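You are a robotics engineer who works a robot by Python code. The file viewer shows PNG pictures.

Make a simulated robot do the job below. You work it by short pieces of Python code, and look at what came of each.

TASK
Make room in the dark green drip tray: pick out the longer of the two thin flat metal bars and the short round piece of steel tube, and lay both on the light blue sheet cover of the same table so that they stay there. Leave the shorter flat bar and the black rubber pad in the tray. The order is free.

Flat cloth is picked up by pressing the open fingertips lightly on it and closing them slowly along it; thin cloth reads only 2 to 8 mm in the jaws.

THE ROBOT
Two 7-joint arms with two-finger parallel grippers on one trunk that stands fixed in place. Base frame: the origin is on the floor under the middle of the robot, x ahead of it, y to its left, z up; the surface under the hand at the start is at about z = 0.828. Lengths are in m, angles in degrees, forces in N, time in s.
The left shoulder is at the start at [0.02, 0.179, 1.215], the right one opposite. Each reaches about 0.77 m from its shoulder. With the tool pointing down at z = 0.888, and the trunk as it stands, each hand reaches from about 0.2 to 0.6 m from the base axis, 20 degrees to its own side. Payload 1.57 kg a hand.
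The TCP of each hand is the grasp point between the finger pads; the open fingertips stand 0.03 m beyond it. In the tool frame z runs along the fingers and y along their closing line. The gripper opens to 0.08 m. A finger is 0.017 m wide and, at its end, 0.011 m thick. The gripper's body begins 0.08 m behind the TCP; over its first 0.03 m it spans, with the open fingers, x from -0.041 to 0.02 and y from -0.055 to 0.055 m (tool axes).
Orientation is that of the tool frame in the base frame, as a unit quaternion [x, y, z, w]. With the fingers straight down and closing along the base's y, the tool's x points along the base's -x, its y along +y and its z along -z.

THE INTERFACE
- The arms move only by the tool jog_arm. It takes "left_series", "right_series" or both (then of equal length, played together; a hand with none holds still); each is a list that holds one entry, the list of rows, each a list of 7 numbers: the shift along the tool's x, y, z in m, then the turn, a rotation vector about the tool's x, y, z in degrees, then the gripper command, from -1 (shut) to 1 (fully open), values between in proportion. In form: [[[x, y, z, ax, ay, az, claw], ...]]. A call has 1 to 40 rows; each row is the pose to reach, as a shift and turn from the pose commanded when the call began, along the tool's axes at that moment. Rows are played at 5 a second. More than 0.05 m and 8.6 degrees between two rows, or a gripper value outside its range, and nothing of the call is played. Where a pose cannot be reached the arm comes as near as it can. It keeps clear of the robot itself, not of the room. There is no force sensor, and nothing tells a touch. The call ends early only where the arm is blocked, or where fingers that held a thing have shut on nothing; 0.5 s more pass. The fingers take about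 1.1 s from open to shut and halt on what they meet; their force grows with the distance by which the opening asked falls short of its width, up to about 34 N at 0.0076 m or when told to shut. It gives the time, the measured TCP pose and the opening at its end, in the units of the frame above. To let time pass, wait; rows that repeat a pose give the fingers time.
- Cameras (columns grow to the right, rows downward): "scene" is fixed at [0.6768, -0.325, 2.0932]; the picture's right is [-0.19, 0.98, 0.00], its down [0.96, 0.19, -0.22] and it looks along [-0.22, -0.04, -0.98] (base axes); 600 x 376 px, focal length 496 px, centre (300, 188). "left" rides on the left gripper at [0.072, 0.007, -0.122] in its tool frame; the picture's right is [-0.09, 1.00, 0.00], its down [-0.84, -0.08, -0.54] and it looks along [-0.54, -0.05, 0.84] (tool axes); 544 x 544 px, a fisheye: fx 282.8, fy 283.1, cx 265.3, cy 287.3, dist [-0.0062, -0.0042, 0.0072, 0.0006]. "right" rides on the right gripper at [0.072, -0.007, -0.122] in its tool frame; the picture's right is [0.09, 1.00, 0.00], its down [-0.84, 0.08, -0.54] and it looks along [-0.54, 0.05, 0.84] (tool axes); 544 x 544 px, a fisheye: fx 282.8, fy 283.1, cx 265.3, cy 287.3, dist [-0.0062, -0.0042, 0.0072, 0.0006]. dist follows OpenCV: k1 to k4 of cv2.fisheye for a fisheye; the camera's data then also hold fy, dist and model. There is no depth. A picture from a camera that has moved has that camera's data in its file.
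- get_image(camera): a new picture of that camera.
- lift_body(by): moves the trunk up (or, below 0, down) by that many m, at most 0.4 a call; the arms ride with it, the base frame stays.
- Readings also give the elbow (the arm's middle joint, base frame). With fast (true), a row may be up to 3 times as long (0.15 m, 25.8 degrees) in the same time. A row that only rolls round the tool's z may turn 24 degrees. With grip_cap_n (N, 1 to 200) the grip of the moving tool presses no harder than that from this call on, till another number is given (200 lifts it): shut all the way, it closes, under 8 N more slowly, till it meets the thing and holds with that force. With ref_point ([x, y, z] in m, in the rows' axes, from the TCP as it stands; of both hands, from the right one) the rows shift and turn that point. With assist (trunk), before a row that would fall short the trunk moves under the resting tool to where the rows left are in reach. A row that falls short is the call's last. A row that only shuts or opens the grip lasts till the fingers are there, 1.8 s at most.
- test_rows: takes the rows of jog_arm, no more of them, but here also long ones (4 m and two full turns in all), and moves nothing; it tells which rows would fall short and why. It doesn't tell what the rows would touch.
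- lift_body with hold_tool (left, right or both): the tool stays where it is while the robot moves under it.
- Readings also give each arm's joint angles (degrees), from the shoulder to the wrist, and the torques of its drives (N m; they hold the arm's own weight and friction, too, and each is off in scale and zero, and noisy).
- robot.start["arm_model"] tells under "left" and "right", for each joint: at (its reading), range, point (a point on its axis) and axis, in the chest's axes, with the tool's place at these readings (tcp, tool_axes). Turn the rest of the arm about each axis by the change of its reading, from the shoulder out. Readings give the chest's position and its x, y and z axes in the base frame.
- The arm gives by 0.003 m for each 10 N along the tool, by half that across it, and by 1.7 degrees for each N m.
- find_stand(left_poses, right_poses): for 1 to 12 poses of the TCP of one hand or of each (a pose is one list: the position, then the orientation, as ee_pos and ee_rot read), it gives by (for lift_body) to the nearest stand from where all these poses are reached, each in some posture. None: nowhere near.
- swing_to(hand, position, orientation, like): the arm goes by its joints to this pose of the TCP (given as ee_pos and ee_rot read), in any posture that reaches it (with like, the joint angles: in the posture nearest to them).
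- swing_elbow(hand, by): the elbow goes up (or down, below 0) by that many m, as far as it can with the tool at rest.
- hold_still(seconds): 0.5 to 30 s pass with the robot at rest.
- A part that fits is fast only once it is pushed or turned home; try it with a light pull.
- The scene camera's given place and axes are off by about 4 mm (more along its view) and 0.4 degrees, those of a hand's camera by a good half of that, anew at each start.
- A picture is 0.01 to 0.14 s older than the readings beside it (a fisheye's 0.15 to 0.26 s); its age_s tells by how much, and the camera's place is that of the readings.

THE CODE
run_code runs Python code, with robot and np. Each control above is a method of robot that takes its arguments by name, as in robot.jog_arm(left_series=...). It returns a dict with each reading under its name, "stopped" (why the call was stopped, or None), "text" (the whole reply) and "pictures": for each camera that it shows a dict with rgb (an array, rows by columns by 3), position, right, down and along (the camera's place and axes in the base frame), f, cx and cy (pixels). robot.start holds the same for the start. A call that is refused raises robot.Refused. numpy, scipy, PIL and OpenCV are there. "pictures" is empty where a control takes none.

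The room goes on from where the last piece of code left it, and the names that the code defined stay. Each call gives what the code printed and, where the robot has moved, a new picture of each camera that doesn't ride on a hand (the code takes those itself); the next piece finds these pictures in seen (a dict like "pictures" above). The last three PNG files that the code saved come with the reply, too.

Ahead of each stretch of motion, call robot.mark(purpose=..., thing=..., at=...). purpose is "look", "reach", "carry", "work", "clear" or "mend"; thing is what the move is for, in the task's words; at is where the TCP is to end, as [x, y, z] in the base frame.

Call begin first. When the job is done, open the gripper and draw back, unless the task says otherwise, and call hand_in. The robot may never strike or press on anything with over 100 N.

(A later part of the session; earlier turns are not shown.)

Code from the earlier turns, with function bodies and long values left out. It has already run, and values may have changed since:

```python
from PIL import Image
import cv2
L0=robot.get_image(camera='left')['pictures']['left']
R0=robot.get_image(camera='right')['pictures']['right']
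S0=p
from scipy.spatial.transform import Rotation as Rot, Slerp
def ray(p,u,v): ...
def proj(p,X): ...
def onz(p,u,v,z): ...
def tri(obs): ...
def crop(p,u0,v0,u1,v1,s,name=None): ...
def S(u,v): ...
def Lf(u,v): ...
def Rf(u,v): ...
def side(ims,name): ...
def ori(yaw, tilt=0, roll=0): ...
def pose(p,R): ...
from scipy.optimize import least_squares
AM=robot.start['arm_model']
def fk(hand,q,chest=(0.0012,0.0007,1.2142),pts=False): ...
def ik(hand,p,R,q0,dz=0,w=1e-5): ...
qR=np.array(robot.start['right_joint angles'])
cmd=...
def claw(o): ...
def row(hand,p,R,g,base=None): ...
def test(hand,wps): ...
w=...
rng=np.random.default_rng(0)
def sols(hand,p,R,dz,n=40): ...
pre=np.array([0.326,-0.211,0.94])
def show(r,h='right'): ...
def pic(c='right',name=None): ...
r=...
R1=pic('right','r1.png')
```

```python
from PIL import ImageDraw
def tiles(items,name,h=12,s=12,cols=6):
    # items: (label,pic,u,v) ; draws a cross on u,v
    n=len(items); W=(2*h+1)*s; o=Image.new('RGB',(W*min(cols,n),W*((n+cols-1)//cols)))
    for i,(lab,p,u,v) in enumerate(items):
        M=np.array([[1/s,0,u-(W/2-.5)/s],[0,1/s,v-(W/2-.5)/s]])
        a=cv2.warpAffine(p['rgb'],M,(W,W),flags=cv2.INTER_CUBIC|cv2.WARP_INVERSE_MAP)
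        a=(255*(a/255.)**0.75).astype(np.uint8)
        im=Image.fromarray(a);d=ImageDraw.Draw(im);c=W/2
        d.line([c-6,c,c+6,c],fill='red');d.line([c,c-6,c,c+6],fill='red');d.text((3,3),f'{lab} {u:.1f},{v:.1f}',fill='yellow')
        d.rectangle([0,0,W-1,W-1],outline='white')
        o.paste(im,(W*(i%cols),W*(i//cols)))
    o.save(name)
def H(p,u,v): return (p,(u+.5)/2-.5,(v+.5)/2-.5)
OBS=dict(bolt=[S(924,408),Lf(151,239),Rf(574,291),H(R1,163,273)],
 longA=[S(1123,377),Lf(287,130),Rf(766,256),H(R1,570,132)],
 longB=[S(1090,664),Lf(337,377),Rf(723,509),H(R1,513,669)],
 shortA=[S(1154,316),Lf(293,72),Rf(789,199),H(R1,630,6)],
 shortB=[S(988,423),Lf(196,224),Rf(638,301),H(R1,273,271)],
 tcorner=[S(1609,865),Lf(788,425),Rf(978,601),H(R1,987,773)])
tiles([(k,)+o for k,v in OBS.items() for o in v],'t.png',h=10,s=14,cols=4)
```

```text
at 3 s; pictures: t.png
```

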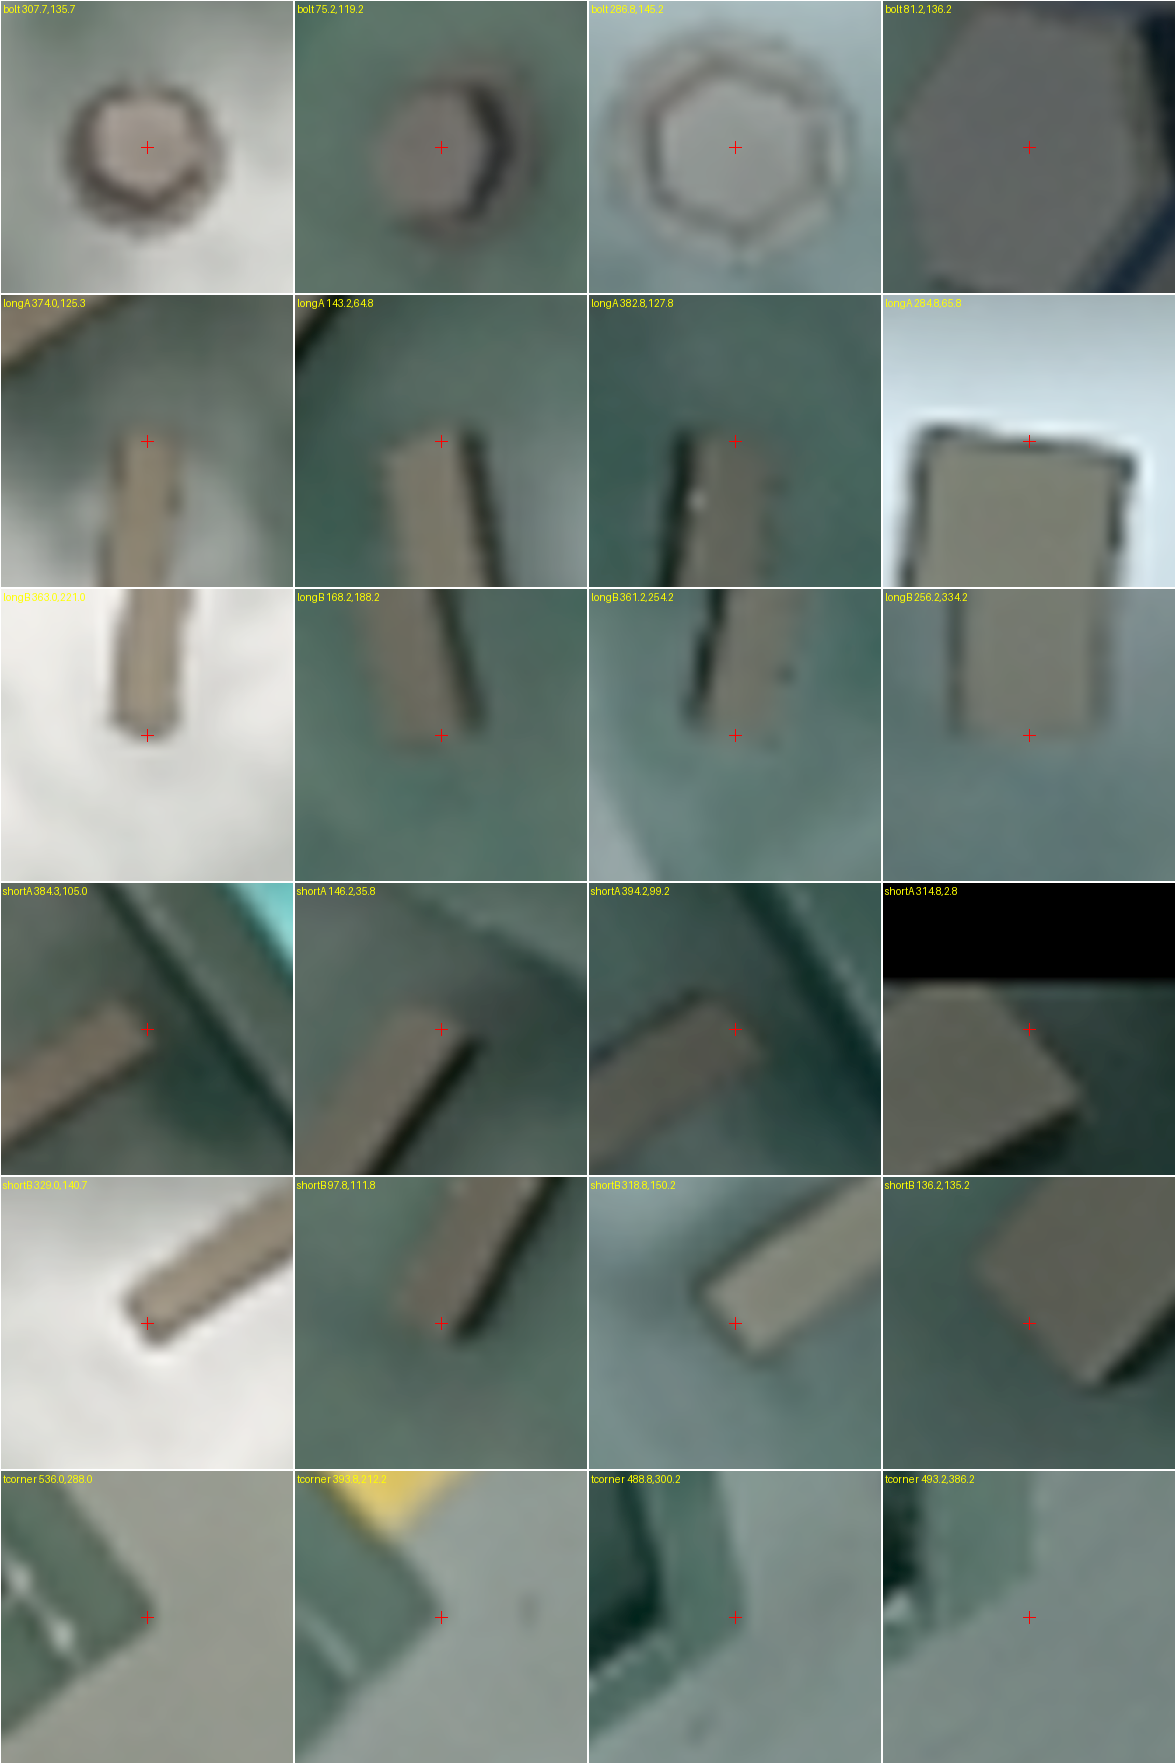

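```python
S0['cam']='scene';L0['cam']='left';R0['cam']='right';R1['cam']='right'
OBS=dict(
 bolt=[(S0,307.6,135.2),(L0,74.3,119.4),(R0,286.8,145.3),(R1,80.2,136.5)],
 longA=[(S0,374.0,124.7),(L0,142.2,64.5),(R0,382.6,127.5),(R1,284.8,65.5)],
 longB=[(S0,362.9,221.2),(L0,167.3,188.8),(R0,361.4,254.6),(R1,256.1,334.3)],
 shortA=[(S0,383.8,104.3),(L0,146.3,35.2),(R0,394.6,98.6),(R1,315.3,3.2)],
 shortB=[(S0,328.4,140.7),(L0,96.4,112.0),(R0,318.2,150.6),(R1,136.2,135.4)],
 tcorner=[(S0,536.9,288.0),(L0,394.2,212.2),(R0,489.7,300.9),(R1,493.3,383.3)],
 cbolt1=[S(463,168),Rf(73,212)],cbolt2=[S(338,560),Rf(124,574)],cbolt3=[S(1057,1067),Lf(392,706)],ccorner=[S(1186,1062),Lf(474,682)])
def corr(p,e):
    B=np.array([p['right'],p['down'],p['along']]).T
    B2=B@Rot.from_rotvec(e[3:]).as_matrix()
    q=dict(p);q['position']=p['position']+B@e[:3];q['right'],q['down'],q['along']=B2.T;return q
CI={'scene':0,'left':1,'right':2}
def ba(OBS,verbose=True):
    names=list(OBS); X0=np.concatenate([tri(OBS[n])[0] for n in names])
    sg=np.array([[.004,.004,.007]+[np.radians(.4)]*3,[.0022]*3+[np.radians(.22)]*3,[.0022]*3+[np.radians(.22)]*3]).ravel()
    def f(x):
        E=x[:18].reshape(3,6);out=[x[:18]/sg]
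        for i,n in enumerate(names):
            for p,u,v in OBS[n]: out.append((proj(corr(p,E[CI[p['cam']]]),x[18+3*i:21+3*i])-[u,v])/0.5)
        return np.concatenate(out)
    s=least_squares(f,np.r_[np.zeros(18),X0],x_scale=.003)
    C=np.sqrt(np.diag(np.linalg.inv(s.jac.T@s.jac)))
    E=s.x[:18].reshape(3,6); PT={n:s.x[18+3*i:21+3*i] for i,n in enumerate(names)}
    if verbose:
        print('rms',np.sqrt(np.mean(s.fun[18:]**2))*.5); print((E*[1e3,1e3,1e3,57.3,57.3,57.3]).round(2))
        for i,n in enumerate(names): print(n,PT[n].round(4),C[18+3*i:21+3*i].round(4))
    return E,PT
E,PT=ba(OBS)
for n in ['bolt','longA','longB','shortA','shortB']: print(n,tri(OBS[n][2:]))
# finger tips
it=[]
p0,Rr=np.array(r['right_ee_pos']),Rot.from_quat(r['right_ee_rot'])
for y in(-.04,.04):
    for x in (.0085,0,-.0085):
        it.append((f'{x},{y}',R1)+tuple(proj(corr(R1,E[2]),p0+Rr.apply([x,y,.03]))))
tiles(it,'t.png',h=20,s=8,cols=3)
```

```text
rms 0.2037201421082661
[[ 0.02  0.57  5.66 -0.48  0.19 -0.05]
 [ 2.12  0.85  1.52 -0.05  0.07  0.12]
 [-1.47 -1.24 -2.48 -0.17  0.4   0.28]]
bolt [ 0.2642 -0.3816  0.8352] [0.002  0.0021 0.0021]
longA [ 0.2    -0.2126  0.8311] [0.0019 0.0018 0.0027]
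longB [ 0.4605 -0.2004  0.834 ] [0.002  0.0019 0.0023]
shortA [ 0.1389 -0.1977  0.8319] [0.002  0.0018 0.0026]
shortB [ 0.2664 -0.3255  0.8322] [0.0019 0.002  0.0023]
tcorner [0.5434 0.2481 0.8436] [0.0022 0.0027 0.0028]
cbolt1 [ 0.1735 -0.7901  0.9516] [0.0026 0.0041 0.0044]
cbolt2 [ 0.5145 -0.801   0.9516] [0.0027 0.0033 0.0034]
cbolt3 [ 0.7773 -0.1859  0.9574] [0.0025 0.0021 0.0029]
ccorner [ 0.7561 -0.0937  0.9492] [0.0025 0.0021 0.003 ]
bolt (array([ 0.2658, -0.3843,  0.8317]), [0.0006, 0.0006])
longA (array([ 0.2003, -0.2126,  0.8215]), [0.0004, 0.0004])
longB (array([ 0.4628, -0.2016,  0.8295]), [0.0021, 0.0021])
shortA (array([ 0.1382, -0.1979,  0.8237]), [0.001, 0.001])
shortB (array([ 0.268 , -0.3278,  0.8273]), [0.0004, 0.0004])
at 3 s; pictures: t.png
```

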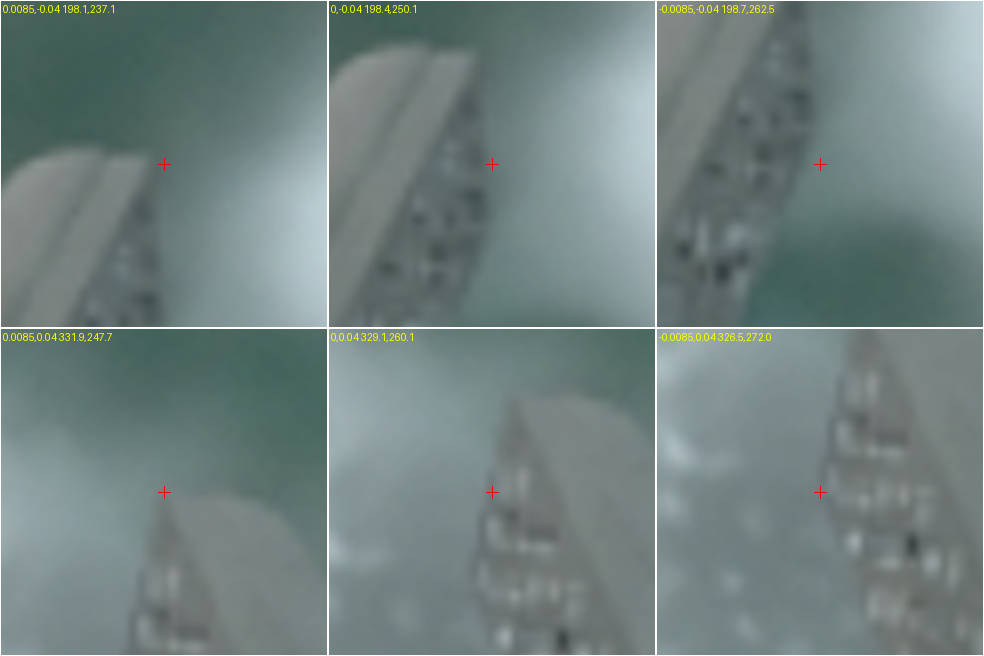

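```python
def projN(p,X):
    d=X-p['position']; c=np.stack([d@p['right'],d@p['down'],d@p['along']],-1)
    if p.get('model')=='fisheye':
        r=np.hypot(c[...,0],c[...,1]); th=np.arctan2(r,c[...,2]); k=p['dist']
        thd=th*(1+k[0]*th**2+k[1]*th**4+k[2]*th**6+k[3]*th**8)
        return p['cx']+p['f']*thd*c[...,0]/r,p['cy']+p['fy']*thd*c[...,1]/r
    return p['cx']+p['f']*c[...,0]/c[...,2],p['cy']+p['f']*c[...,1]/c[...,2]
def C(p): return corr(p,E[CI[p['cam']]])
def ortho(p,cx,cy,z,hs,res=0.001):
    g=np.arange(-hs,hs,res); X,Y=np.meshgrid(cx+g,cy+g,indexing='ij')
    u,v=projN(C(p),np.stack([X,Y,np.full_like(X,z)],-1))
    return cv2.remap(p['rgb'],u.astype(np.float32),v.astype(np.float32),cv2.INTER_CUBIC)
def sweep(pa,pb,cx,cy,zs,hs=0.035,s1=2,s2=8):
    sc=[]
    for z in zs:
        f=[]
        for p in (pa,pb):
            a=ortho(p,cx,cy,z,hs).astype(np.float32)[...,0]
            a=cv2.GaussianBlur(a,(0,0),s1)-cv2.GaussianBlur(a,(0,0),s2); a-=a.mean(); f.append(a/np.linalg.norm(a))
        sc.append((f[0]*f[1]).sum())
    i=int(np.argmax(sc)); return round(zs[i],4),round(float(sc[i]),2)
zs=np.arange(0.81,0.845,0.0005)
for c in [(0.31,-0.28),(0.33,-0.32),(0.29,-0.15),(0.33,-0.12),(0.38,-0.27),(0.42,-0.14),(0.4,-0.06)]:
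    print(c,sweep(R0,R1,*c,zs),sweep(L0,R1,*c,zs),sweep(L0,R0,*c,zs))
side([Image.fromarray(ortho(p,0.33,-0.2,0.828,0.22,0.0008)) for p in (L0,R0,R1)],'o.png')
p0l,Rl=np.array(robot.start['left_ee_pos']),Rot.from_quat(robot.start['left_ee_rot'])
tiles([('L',L0)+tuple(proj(C(L0),p0l+Rl.apply([.0085,y,.03]))) for y in (-.04,.04)],'t.png',h=20,s=8)
crop(R1,60,0,330,160,6,'c.png')
```

```text
(0.31, -0.28) (np.float64(0.824), 0.79) (np.float64(0.824), 0.83) (np.float64(0.8245), 0.93)
(0.33, -0.32) (np.float64(0.8245), 0.8) (np.float64(0.825), 0.95) (np.float64(0.8255), 0.82)
(0.29, -0.15) (np.float64(0.825), 0.75) (np.float64(0.8265), 0.44) (np.float64(0.8255), 0.43)
(0.33, -0.12) (np.float64(0.8295), 0.62) (np.float64(0.8255), 0.48) (np.float64(0.8245), 0.46)
(0.38, -0.27) (np.float64(0.8295), 0.16) (np.float64(0.8275), 0.33) (np.float64(0.824), 0.69)
(0.42, -0.14) (np.float64(0.8445), 0.0) (np.float64(0.843), -0.27) (np.float64(0.825), 0.91)
(0.4, -0.06) (np.float64(0.84), 0.08) (np.float64(0.8445), 0.04) (np.float64(0.824), 0.43)
at 3 s; pictures: o.png, t.png, c.png
```

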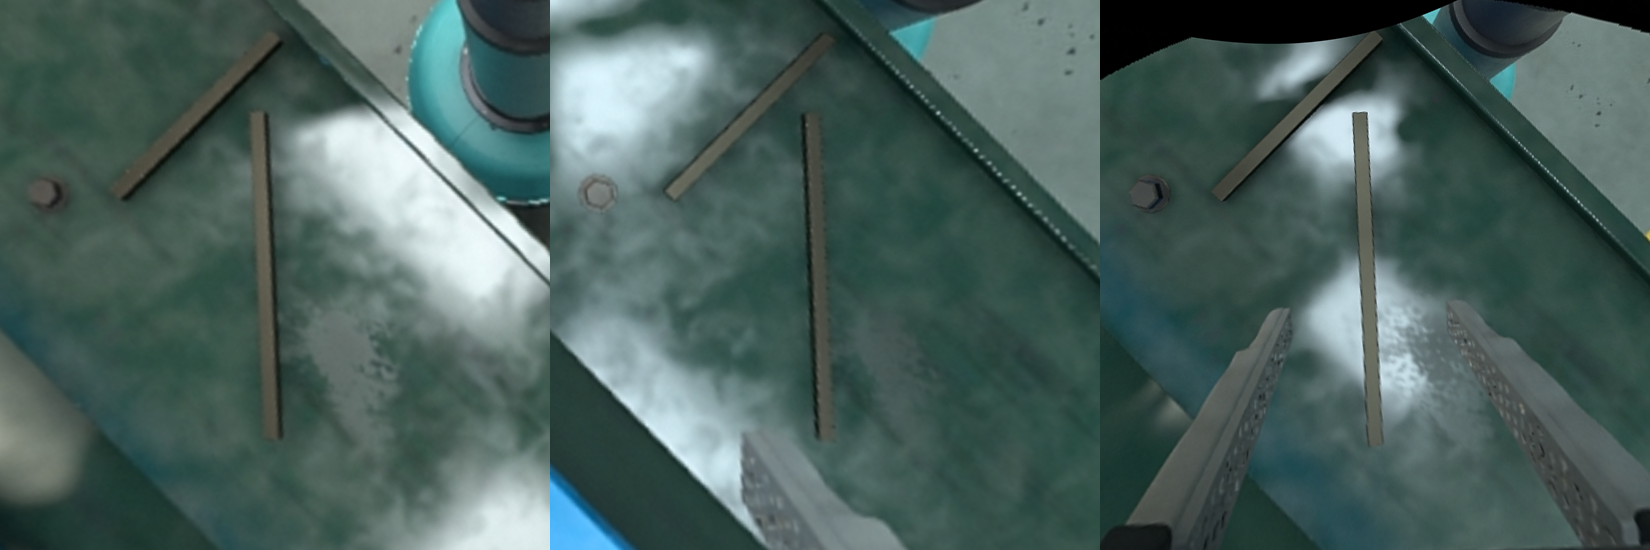

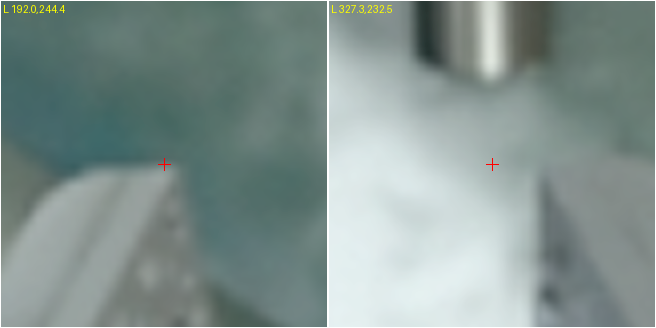

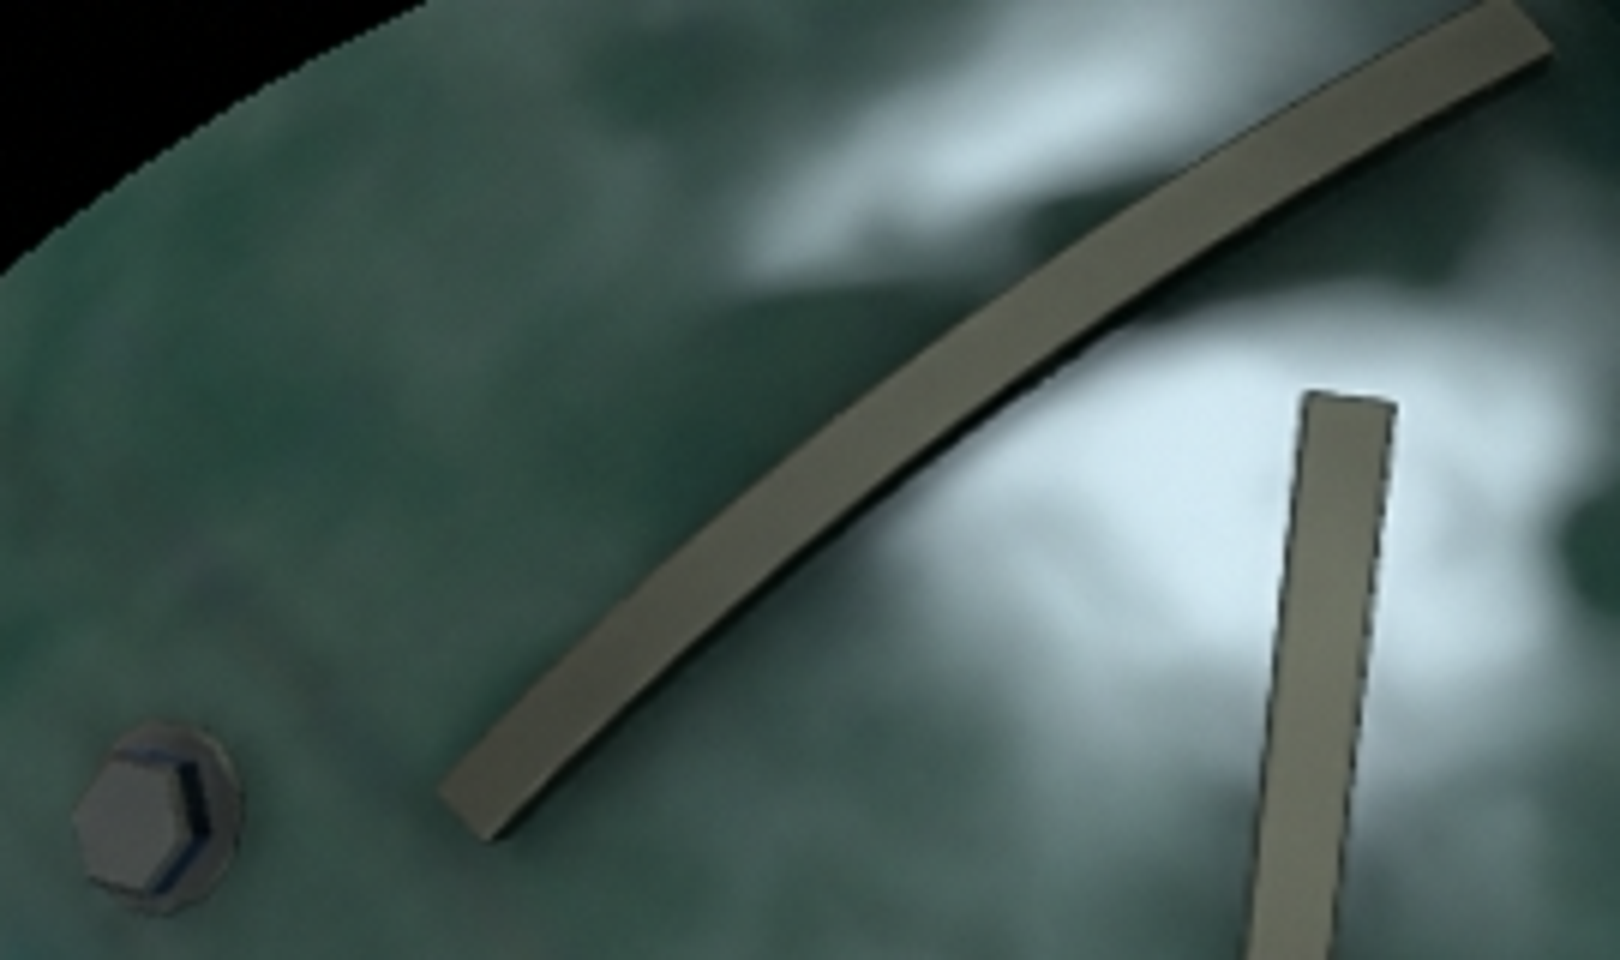

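```python
FT=[(R1,p0,Rr,-1,196.3,235.9),(R1,p0,Rr,1,331.7,248.1),(L0,p0l,Rl,-1,193.8,244.7),(L0,p0l,Rl,1,333.2,232.6)]
def ba(OBS,verbose=True):
    names=list(OBS); X0=np.concatenate([tri(OBS[n])[0] for n in names])
    sg=np.r_[np.array([[.004,.004,.007]+[np.radians(.4)]*3,[.0022]*3+[np.radians(.22)]*3,[.0022]*3+[np.radians(.22)]*3]).ravel(),[.001]*3]
    def f(x):
        E=x[:18].reshape(3,6);out=[x[:21]/sg]; T=np.array([.0085,.04,.03])+x[18:21]
        P={n:x[21+3*i:24+3*i] for i,n in enumerate(names)}
        for n in names:
            for p,u,v in OBS[n]: out.append((proj(corr(p,E[CI[p['cam']]]),P[n])-[u,v])/0.5)
        for p,pp,RR,sy,u,v in FT: out.append((proj(corr(p,E[CI[p['cam']]]),pp+RR.apply(T*[1,sy,1]))-[u,v])/0.7)
        out.append([(P['longA'][2]-P['longB'][2])/.001])
        return np.concatenate(out)
    s=least_squares(f,np.r_[np.zeros(21),X0],x_scale=.003)
    Cv=np.sqrt(np.diag(np.linalg.inv(s.jac.T@s.jac)))
    E=s.x[:18].reshape(3,6); PT={n:s.x[21+3*i:24+3*i] for i,n in enumerate(names)}
    if verbose:
        print('rms',np.sqrt(np.mean(s.fun[21:]**2))*.5,s.x[18:21].round(4)); print((E*[1e3,1e3,1e3,57.3,57.3,57.3]).round(2))
        for i,n in enumerate(names): print(n,PT[n].round(4),Cv[21+3*i:24+3*i].round(4))
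    return E,PT
E,PT=ba(OBS)
for c in [(0.31,-0.28),(0.33,-0.32),(0.29,-0.15)]:
    print(c,sweep(R0,R1,*c,zs),sweep(L0,R1,*c,zs),sweep(L0,R0,*c,zs))
zc=np.arange(0.92,0.98,0.001)
for c in [(0.38,-0.56),(0.3,-0.7),(0.45,-0.5),(0.55,-0.42),(0.55,-0.55)]:
    print(c,sweep(R0,S0,*c,zc,0.045,3,12),sweep(L0,S0,*c,zc,0.045,3,12),sweep(L0,R0,*c,zc,0.045,3,12))
for P in ([0.38,-0.56],[0.39,-0.555],[0.395,-0.56],[0.35,-0.59],[0.355,-0.595]):
    w=[([0.33,-0.207,0.857],ori(3)),([0.33,-0.23,1.03],ori(3)),(P+[1.03],ori(45)),(P+[0.98],ori(45)),(P+[1.05],ori(45))]
    print(P,test('right',w)['text'])
```

```text
rms 0.24392115539063305 [ 0.0001  0.0008 -0.0001]
[[-0.22  0.17  8.71 -0.46  0.23 -0.  ]
 [-0.59  0.83  2.3   0.03  0.22  0.22]
 [-1.06 -0.93 -2.98 -0.16  0.42  0.3 ]]
bolt [ 0.264  -0.3809  0.836 ] [0.0012 0.0009 0.0019]
longA [ 0.2004 -0.2122  0.8343] [0.0012 0.0006 0.002 ]
longB [ 0.46   -0.2001  0.8349] [0.0014 0.0006 0.0019]
shortA [ 0.1393 -0.1974  0.8337] [0.0013 0.0006 0.0023]
shortB [ 0.2662 -0.3248  0.8331] [0.0012 0.0008 0.0021]
tcorner [0.5424 0.2466 0.8453] [0.0017 0.0018 0.0024]
cbolt1 [ 0.1737 -0.7873  0.9542] [0.0019 0.0032 0.0039]
cbolt2 [ 0.513  -0.7987  0.9537] [0.0021 0.0023 0.0029]
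cbolt3 [ 0.7755 -0.1864  0.9572] [0.0021 0.0013 0.0027]
ccorner [ 0.7544 -0.0945  0.9492] [0.0021 0.0013 0.0027]
(0.31, -0.28) (np.float64(0.825), 0.8) (np.float64(0.825), 0.84) (np.float64(0.826), 0.93)
(0.33, -0.32) (np.float64(0.8245), 0.8) (np.float64(0.8275), 0.96) (np.float64(0.8265), 0.81)
(0.29, -0.15) (np.float64(0.827), 0.74) (np.float64(0.828), 0.44) (np.float64(0.828), 0.43)
(0.38, -0.56) (np.float64(0.979), 0.13) (np.float64(0.942), 0.22) (np.float64(0.976), 0.71)
code11:20: RuntimeWarning: invalid value encountered in divide
  a=cv2.GaussianBlur(a,(0,0),s1)-cv2.GaussianBlur(a,(0,0),s2); a-=a.mean(); f.append(a/np.linalg.norm(a))
(0.3, -0.7) (np.float64(0.952), 0.87) (np.float64(0.92), nan) (np.float64(0.92), nan)
(0.45, -0.5) (np.float64(0.92), -0.01) (np.float64(0.952), 0.81) (np.float64(0.978), 0.37)
(0.55, -0.42) (np.float64(0.952), 0.7) (np.float64(0.954), 0.3) (np.float64(0.953), 0.71)
(0.55, -0.55) (np.float64(0.95), 0.49) (np.float64(0.954), 0.77) (np.float64(0.954), 0.54)
[0.38, -0.56] every row is in reach
[0.39, -0.555] every row is in reach
[0.395, -0.56] every row is in reach
[0.35, -0.59] every row is in reach
[0.355, -0.595] every row is in reach
at 3 s; pictures: scene
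```

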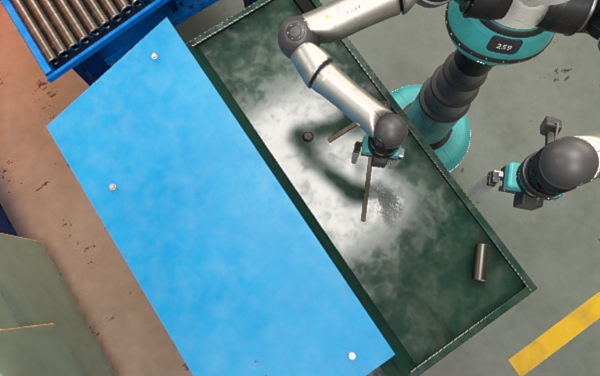

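```python
def ease(n):
    t=np.arange(1,n+1)/n; return t*t*(3-2*t)
def line(a,b,n,g0,g1=None):
    g1=g0 if g1 is None else g1
    sl=Slerp([0,1],Rot.concatenate([a[1],b[1]]))
    return [(np.array(a[0])+(np.array(b[0])-a[0])*s,sl(s),g0+(g1-g0)*min(1,(i+1)/max(1,n-2))) for i,s in enumerate(ease(n))]
def play(right=None,left=None,dry=False,**kw):
    a={}
    for h,P in (('right',right),('left',left)):
        if P: a[h+'_series']=[[row(h,*x) for x in P]]
    if dry: return robot.test_rows(**a)
    r=robot.jog_arm(**a,**kw)
    for h,P in (('right',right),('left',left)):
        if P:
            cmd[h]=(np.array(P[-1][0]),P[-1][1]) if not r['stopped'] else (np.array(r[h+'_ee_pos']),Rot.from_quat(r[h+'_ee_rot']))
    return r
gb=(np.array([0.330,-0.2065,0.858]),ori(2.7))
P=line(cmd['right'],gb,7,1,claw(0.036))+[gb+(claw(0.036),),gb+(-1,)]
r=play(P); show(r); rg_bar=r
R2=pic('right','r2.png');R2['cam']='right'
```

```text
stopped None t 5.5
  right ee_pos [0.3306, -0.2066, 0.8579]
  right ee_rot [-0.024, 1.0, 0.0, 0.0]
  right opening 0.0114
  right joint angles [52.5, 58.8, -75.3, 116.4, 65.1, -82.4, 53.9]
  right joint torques [6.99, 2.93, 3.74, 1.05, 0.05, -0.06, 0.02]
  right elbow [0.1621, -0.4101, 1.116]
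  chest [0.0011, 0.0008, 1.2145]
at 6 s; pictures: scene, r2.png
```

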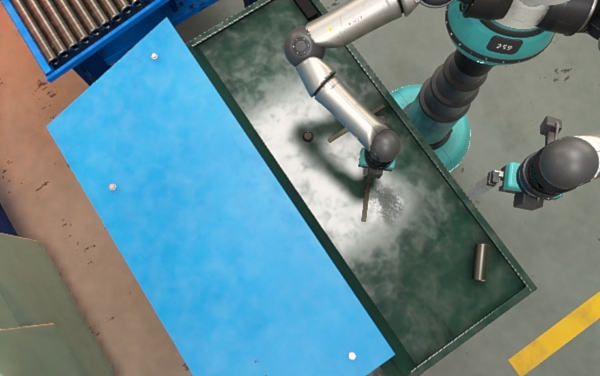

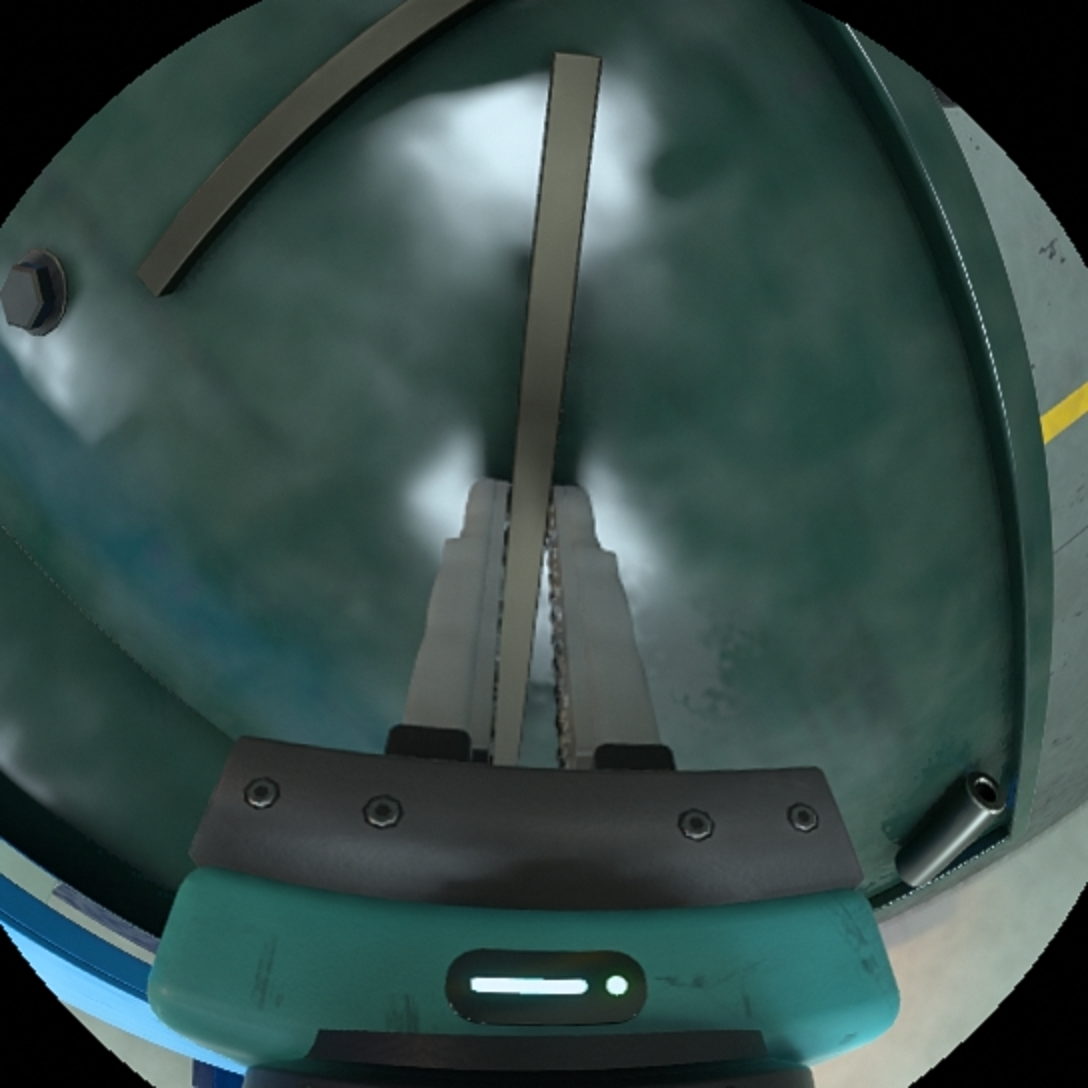

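```python
from scipy.interpolate import BSpline
def curve(ctrl,n,g0,g1=None,ramp=0.3):
    # ctrl rows: x,y,z,yaw,tilt ; clamped B-spline, smooth speed
    g1=g0 if g1 is None else g1
    c=np.array(ctrl,float);k=min(3,len(c)-1)
    kn=np.r_[[0]*k,np.linspace(0,1,len(c)-k+1),[1]*k]
    u=np.linspace(0,1,800);Q=BSpline(kn,c,k)(u)
    s=np.r_[0,np.cumsum(np.linalg.norm(np.diff(Q,axis=0)*[1,1,1,.004,.004],axis=1))]
    t=np.linspace(0,1,1001);v=np.minimum(1,np.minimum(t,1-t)/ramp);d=np.cumsum(v);d/=d[-1]
    ss=np.interp(np.arange(1,n+1)/n,t,d)*s[-1]
    out=[]
    for i,x in enumerate(ss):
        q=np.array([np.interp(x,s,Q[:,j]) for j in range(5)]); out.append((q[:3],ori(q[3],q[4]),g0+(g1-g0)*(i+1)/n))
    return out
def steps(P,h='right'):
    A=[cmd[h]]+[p[:2] for p in P]
    return max(np.linalg.norm(a[0]-b[0]) for a,b in zip(A,A[1:])),max(np.degrees((a[1].inv()*b[1]).magnitude()) for a,b in zip(A,A[1:]))
edge=lambda X:(X[0]-X[1]-0.847)/2**.5
bp=[0.345,-0.603]
P=curve([[.33,-.2065,.858,2.7,0],[.33,-.2065,.93,2.7,0],[.333,-.27,1.04,10,0],[.342,-.52,1.06,38,0],bp+[1.04,45,0],bp+[1.005,45,0]],18,-1)
print(steps(P))
ok=True
for p,R,g in P:
    ends=[p+R.apply([s*.13,0,.03]) for s in(-1,1)]
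    e=max(edge(x) for x in ends)
    if e>-0.04 and p[2]<1.0: ok=False
    print(p.round(3),round(e,3))
t=play(P,dry=True)['text'];print(t)
if ok and 'every row' in t:
    robot.mark(purpose='carry',thing='the longer thin flat metal bar',at=bp+[0.983])
    r=play(P);show(r)
    R3=pic('right','r3.png');R3['cam']='right'
```

```text
(np.float64(0.04174879988591194), np.float64(4.404366709327548))
[ 0.33  -0.207  0.862] -0.132
[ 0.33  -0.207  0.874] -0.132
[ 0.33  -0.209  0.895] -0.13
[ 0.33  -0.216  0.922] -0.127
[ 0.331 -0.231  0.955] -0.119
[ 0.332 -0.257  0.988] -0.105
[ 0.334 -0.29   1.013] -0.087
[ 0.335 -0.328  1.03 ] -0.068
[ 0.336 -0.367  1.041] -0.049
[ 0.338 -0.406  1.047] -0.029
[ 0.339 -0.447  1.051] -0.008
[ 0.341 -0.487  1.052] 0.012
[ 0.342 -0.527  1.05 ] 0.032
[ 0.343 -0.561  1.045] 0.049
[ 0.344 -0.586  1.035] 0.062
[ 0.345 -0.6    1.021] 0.07
[ 0.345 -0.603  1.009] 0.071
[ 0.345 -0.603  1.005] 0.071
every row is in reach
stopped stopped in row 11 (right hand): the held thing left the tool; the commanded pose is now the measured one t 8.1
  right ee_pos [0.3386, -0.4381, 1.0519]
  right ee_rot [-0.248, 0.969, 0.002, -0.002]
  right opening 0.0001
  right joint angles [67.9, 84.0, -56.8, 96.8, 89.3, -101.5, -16.6]
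  right joint torques [5.56, 4.49, 5.12, -0.4, -0.05, 0.07, 0.0]
  right elbow [0.0752, -0.4661, 1.2089]
  chest [0.0013, 0.0009, 1.2145]
at 8 s; pictures: scene, r3.png
```

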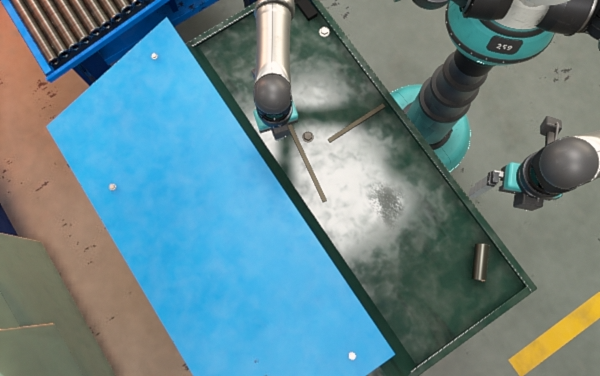

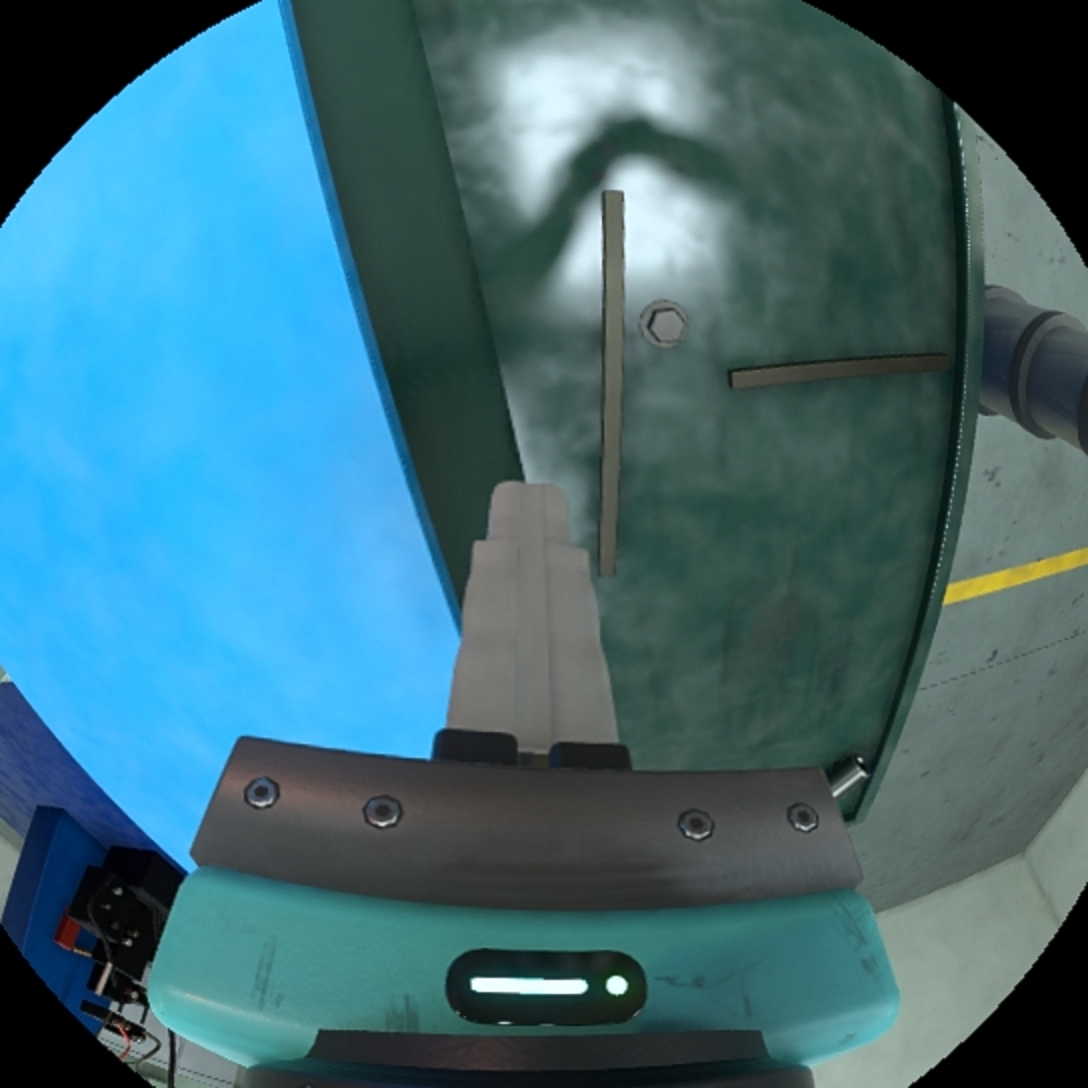

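```python
S3=seen['scene'];S3['cam']='scene'
R3b=pic('right');R3b['cam']='right'
it=[('bolt',)+H(R2,20,296),('shortB',)+H(R2,148,284),('longA',)+H(R2,578,55),('bolt',)+H(R3b,666,324),('shortB',)+H(R3b,730,380),('shortA',)+H(R3b,950,362),('nA',)+H(R3b,613,191),('nB',)+H(R3b,607,575),('nB',S3,324.5,201),('shortA',S3,383.8,104.3),('shortB',S3,328.4,140.7)]
tiles(it,'t.png',h=14,s=10,cols=4)
side([crop(R2,215,200,320,390,6),crop(R3b,215,200,320,390,6)],'c.png')
```

```text
at 8 s; pictures: t.png, c.png
```

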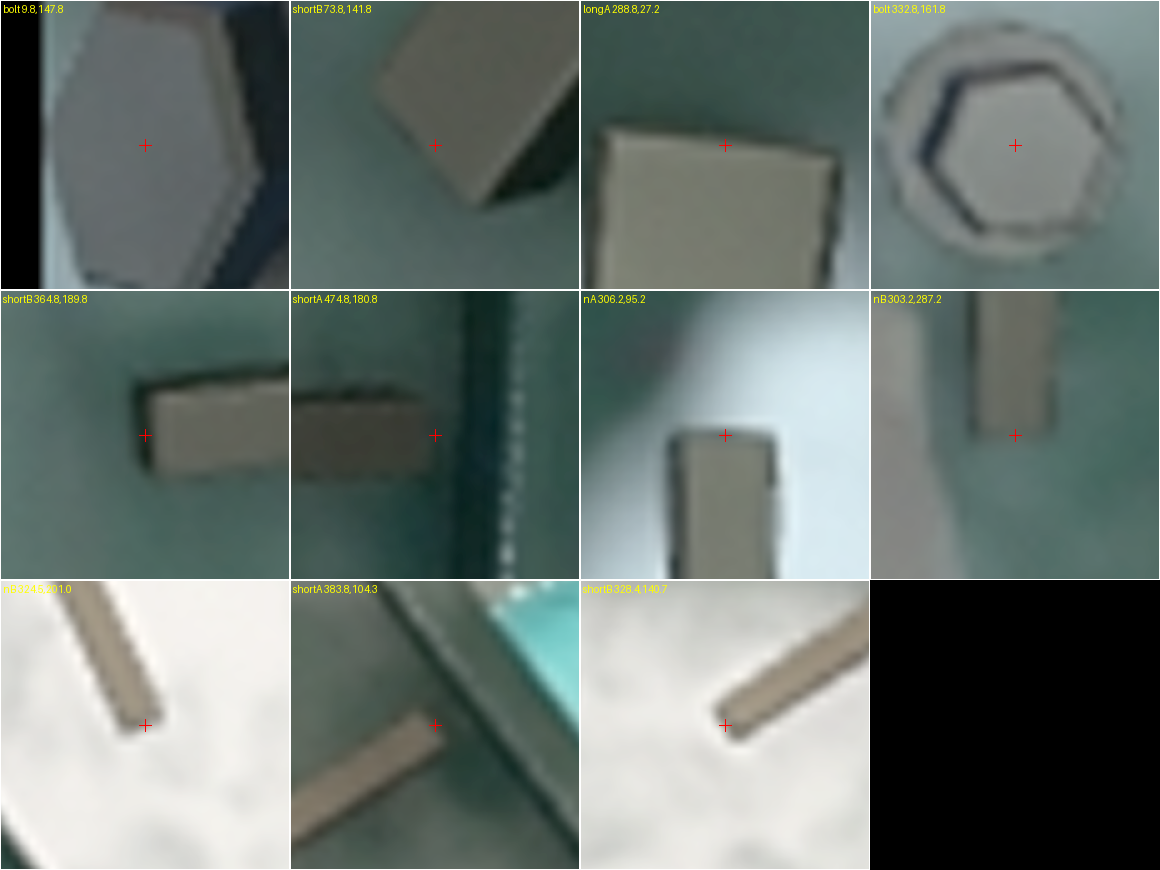

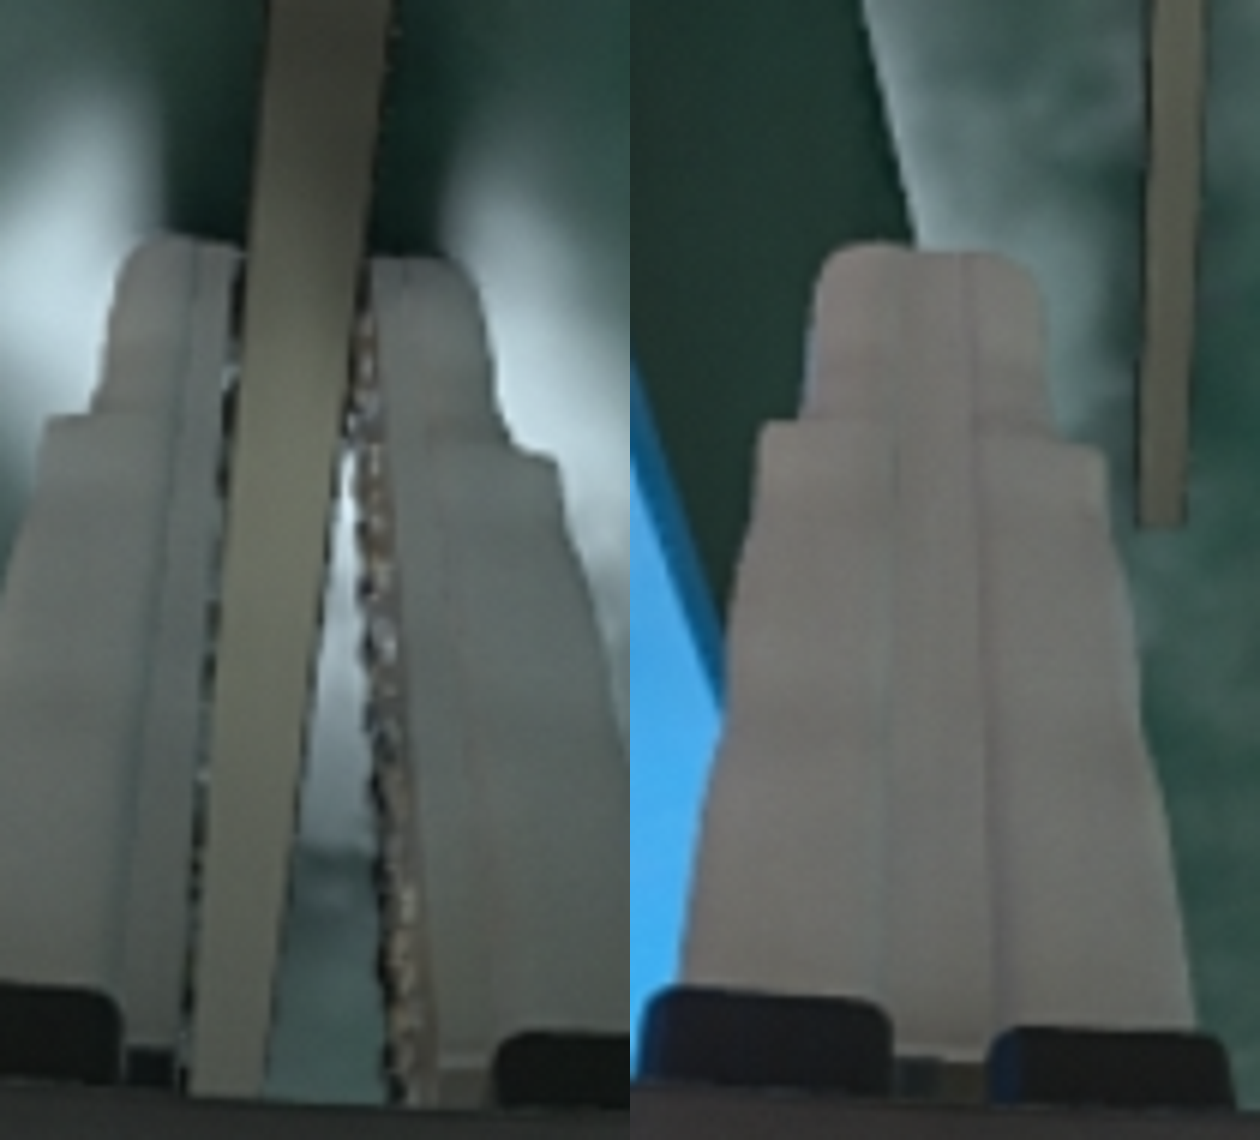

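```python
OBS['bolt']+= [(R2,9.3,148.5),(R3b,332.9,162.4)]
OBS['shortB']+=[(R2,72.8,142.2),(R3b,365.4,189.5)]
OBS['shortA']+=[(R3b,474.5,180.9)]
OBS['longA']+=[(R2,288.3,26.6)]
OBS['nB']=[(R3b,303.0,287.6),(S3,324.5,201.2)]
E,PT=ba(OBS)
for n in ['bolt','longA','shortB']:
    print(n,[(proj(C(p),PT[n])-[u,v]).round(1).tolist() for p,u,v in OBS[n]])
for c in [(0.31,-0.28),(0.33,-0.32),(0.29,-0.15),(0.27,-0.26),(0.33,-0.12)]:
    print(c,sweep(R0,R1,*c,zs),sweep(R1,R2,*c,zs),sweep(R2,R3b,*c,zs),sweep(L0,R2,*c,zs))
# bar widths
for z in (0.828,0.831,0.834):
    print(z,np.linalg.norm(onz(C(R2),276.2,25.2,z)-onz(C(R2),300.3,28.0,z)),np.linalg.norm(onz(C(R1),276.9,64.6,z)-onz(C(R1),292.3,66.7,z)))
# short bar thickness at its corner in R2
zt=PT['shortB'][2];X=onz(C(R2),78.2,148.0,zt)
for d in (0.004,0.005,0.006,0.007,0.008): print(d,proj(C(R2),X-[0,0,d]))
tiles([('c',R2,80,145)],'t.png',h=20,s=20)
```

```text
rms 0.4947738648517387 [-0.0018  0.0003 -0.0007]
[[-0.98  1.32  7.61 -0.59  0.19 -0.07]
 [-0.44  2.14  4.41 -0.08  0.25  0.17]
 [-1.06  0.39  0.46 -0.27  0.33  0.18]]
bolt [ 0.2681 -0.3829  0.8336] [0.0008 0.0006 0.0014]
longA [ 0.2037 -0.2129  0.8325] [0.0009 0.0005 0.0018]
longB [ 0.4637 -0.2003  0.8329] [0.0011 0.0006 0.0018]
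shortA [ 0.1414 -0.1977  0.8289] [0.0011 0.0006 0.0018]
shortB [ 0.2698 -0.3265  0.8313] [0.0008 0.0006 0.0015]
tcorner [0.546  0.2474 0.8423] [0.0016 0.0017 0.0023]
cbolt1 [ 0.1775 -0.7894  0.9514] [0.0016 0.003  0.0038]
cbolt2 [ 0.5176 -0.8     0.9523] [0.0017 0.0021 0.0028]
cbolt3 [ 0.7796 -0.1865  0.9562] [0.0018 0.0012 0.0026]
ccorner [ 0.7584 -0.0945  0.9482] [0.0018 0.0012 0.0027]
nB [ 0.4324 -0.3055  0.8325] [0.0011 0.0011 0.0025]
bolt [[-0.4, 0.3], [-0.3, 0.6], [-0.6, 0.1], [-1.3, 0.4], [1.0, -0.3], [1.2, 0.0]]
longA [[0.6, 0.2], [-0.3, -0.2], [0.7, 0.0], [-0.9, -0.6], [0.3, 0.4]]
shortB [[-0.4, -0.3], [-0.3, 0.1], [-0.3, -0.3], [-1.8, 0.1], [1.3, -0.1], [0.7, 0.7]]
(0.31, -0.28) (np.float64(0.8215), 0.85) (np.float64(0.8295), 0.87) (np.float64(0.824), 0.77) (np.float64(0.8255), 0.79)
(0.33, -0.32) (np.float64(0.822), 0.84) (np.float64(0.822), 0.7) (np.float64(0.8235), 0.64) (np.float64(0.8225), 0.76)
(0.29, -0.15) (np.float64(0.822), 0.76) (np.float64(0.821), 0.85) (np.float64(0.821), 0.56) (np.float64(0.8245), 0.24)
(0.27, -0.26) (np.float64(0.83), 0.51) (np.float64(0.838), 0.89) (np.float64(0.8305), 0.29) (np.float64(0.8315), 0.51)
(0.33, -0.12) (np.float64(0.8305), 0.68) (np.float64(0.8165), 0.83) (np.float64(0.8275), 0.73) (np.float64(0.8235), 0.42)
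0.828 0.012041497386269313 0.011857003827064162
0.831 0.011803404220021163 0.011704356929107268
0.834 0.011565311053773016 0.011551710031150405
0.004 [ 81.87597628 147.06990814]
0.005 [ 82.77229132 146.84088529]
0.006 [ 83.66094259 146.61502525]
0.007 [ 84.54201207 146.39227501]
0.008 [ 85.41558086 146.17258254]
at 8 s; pictures: t.png
```

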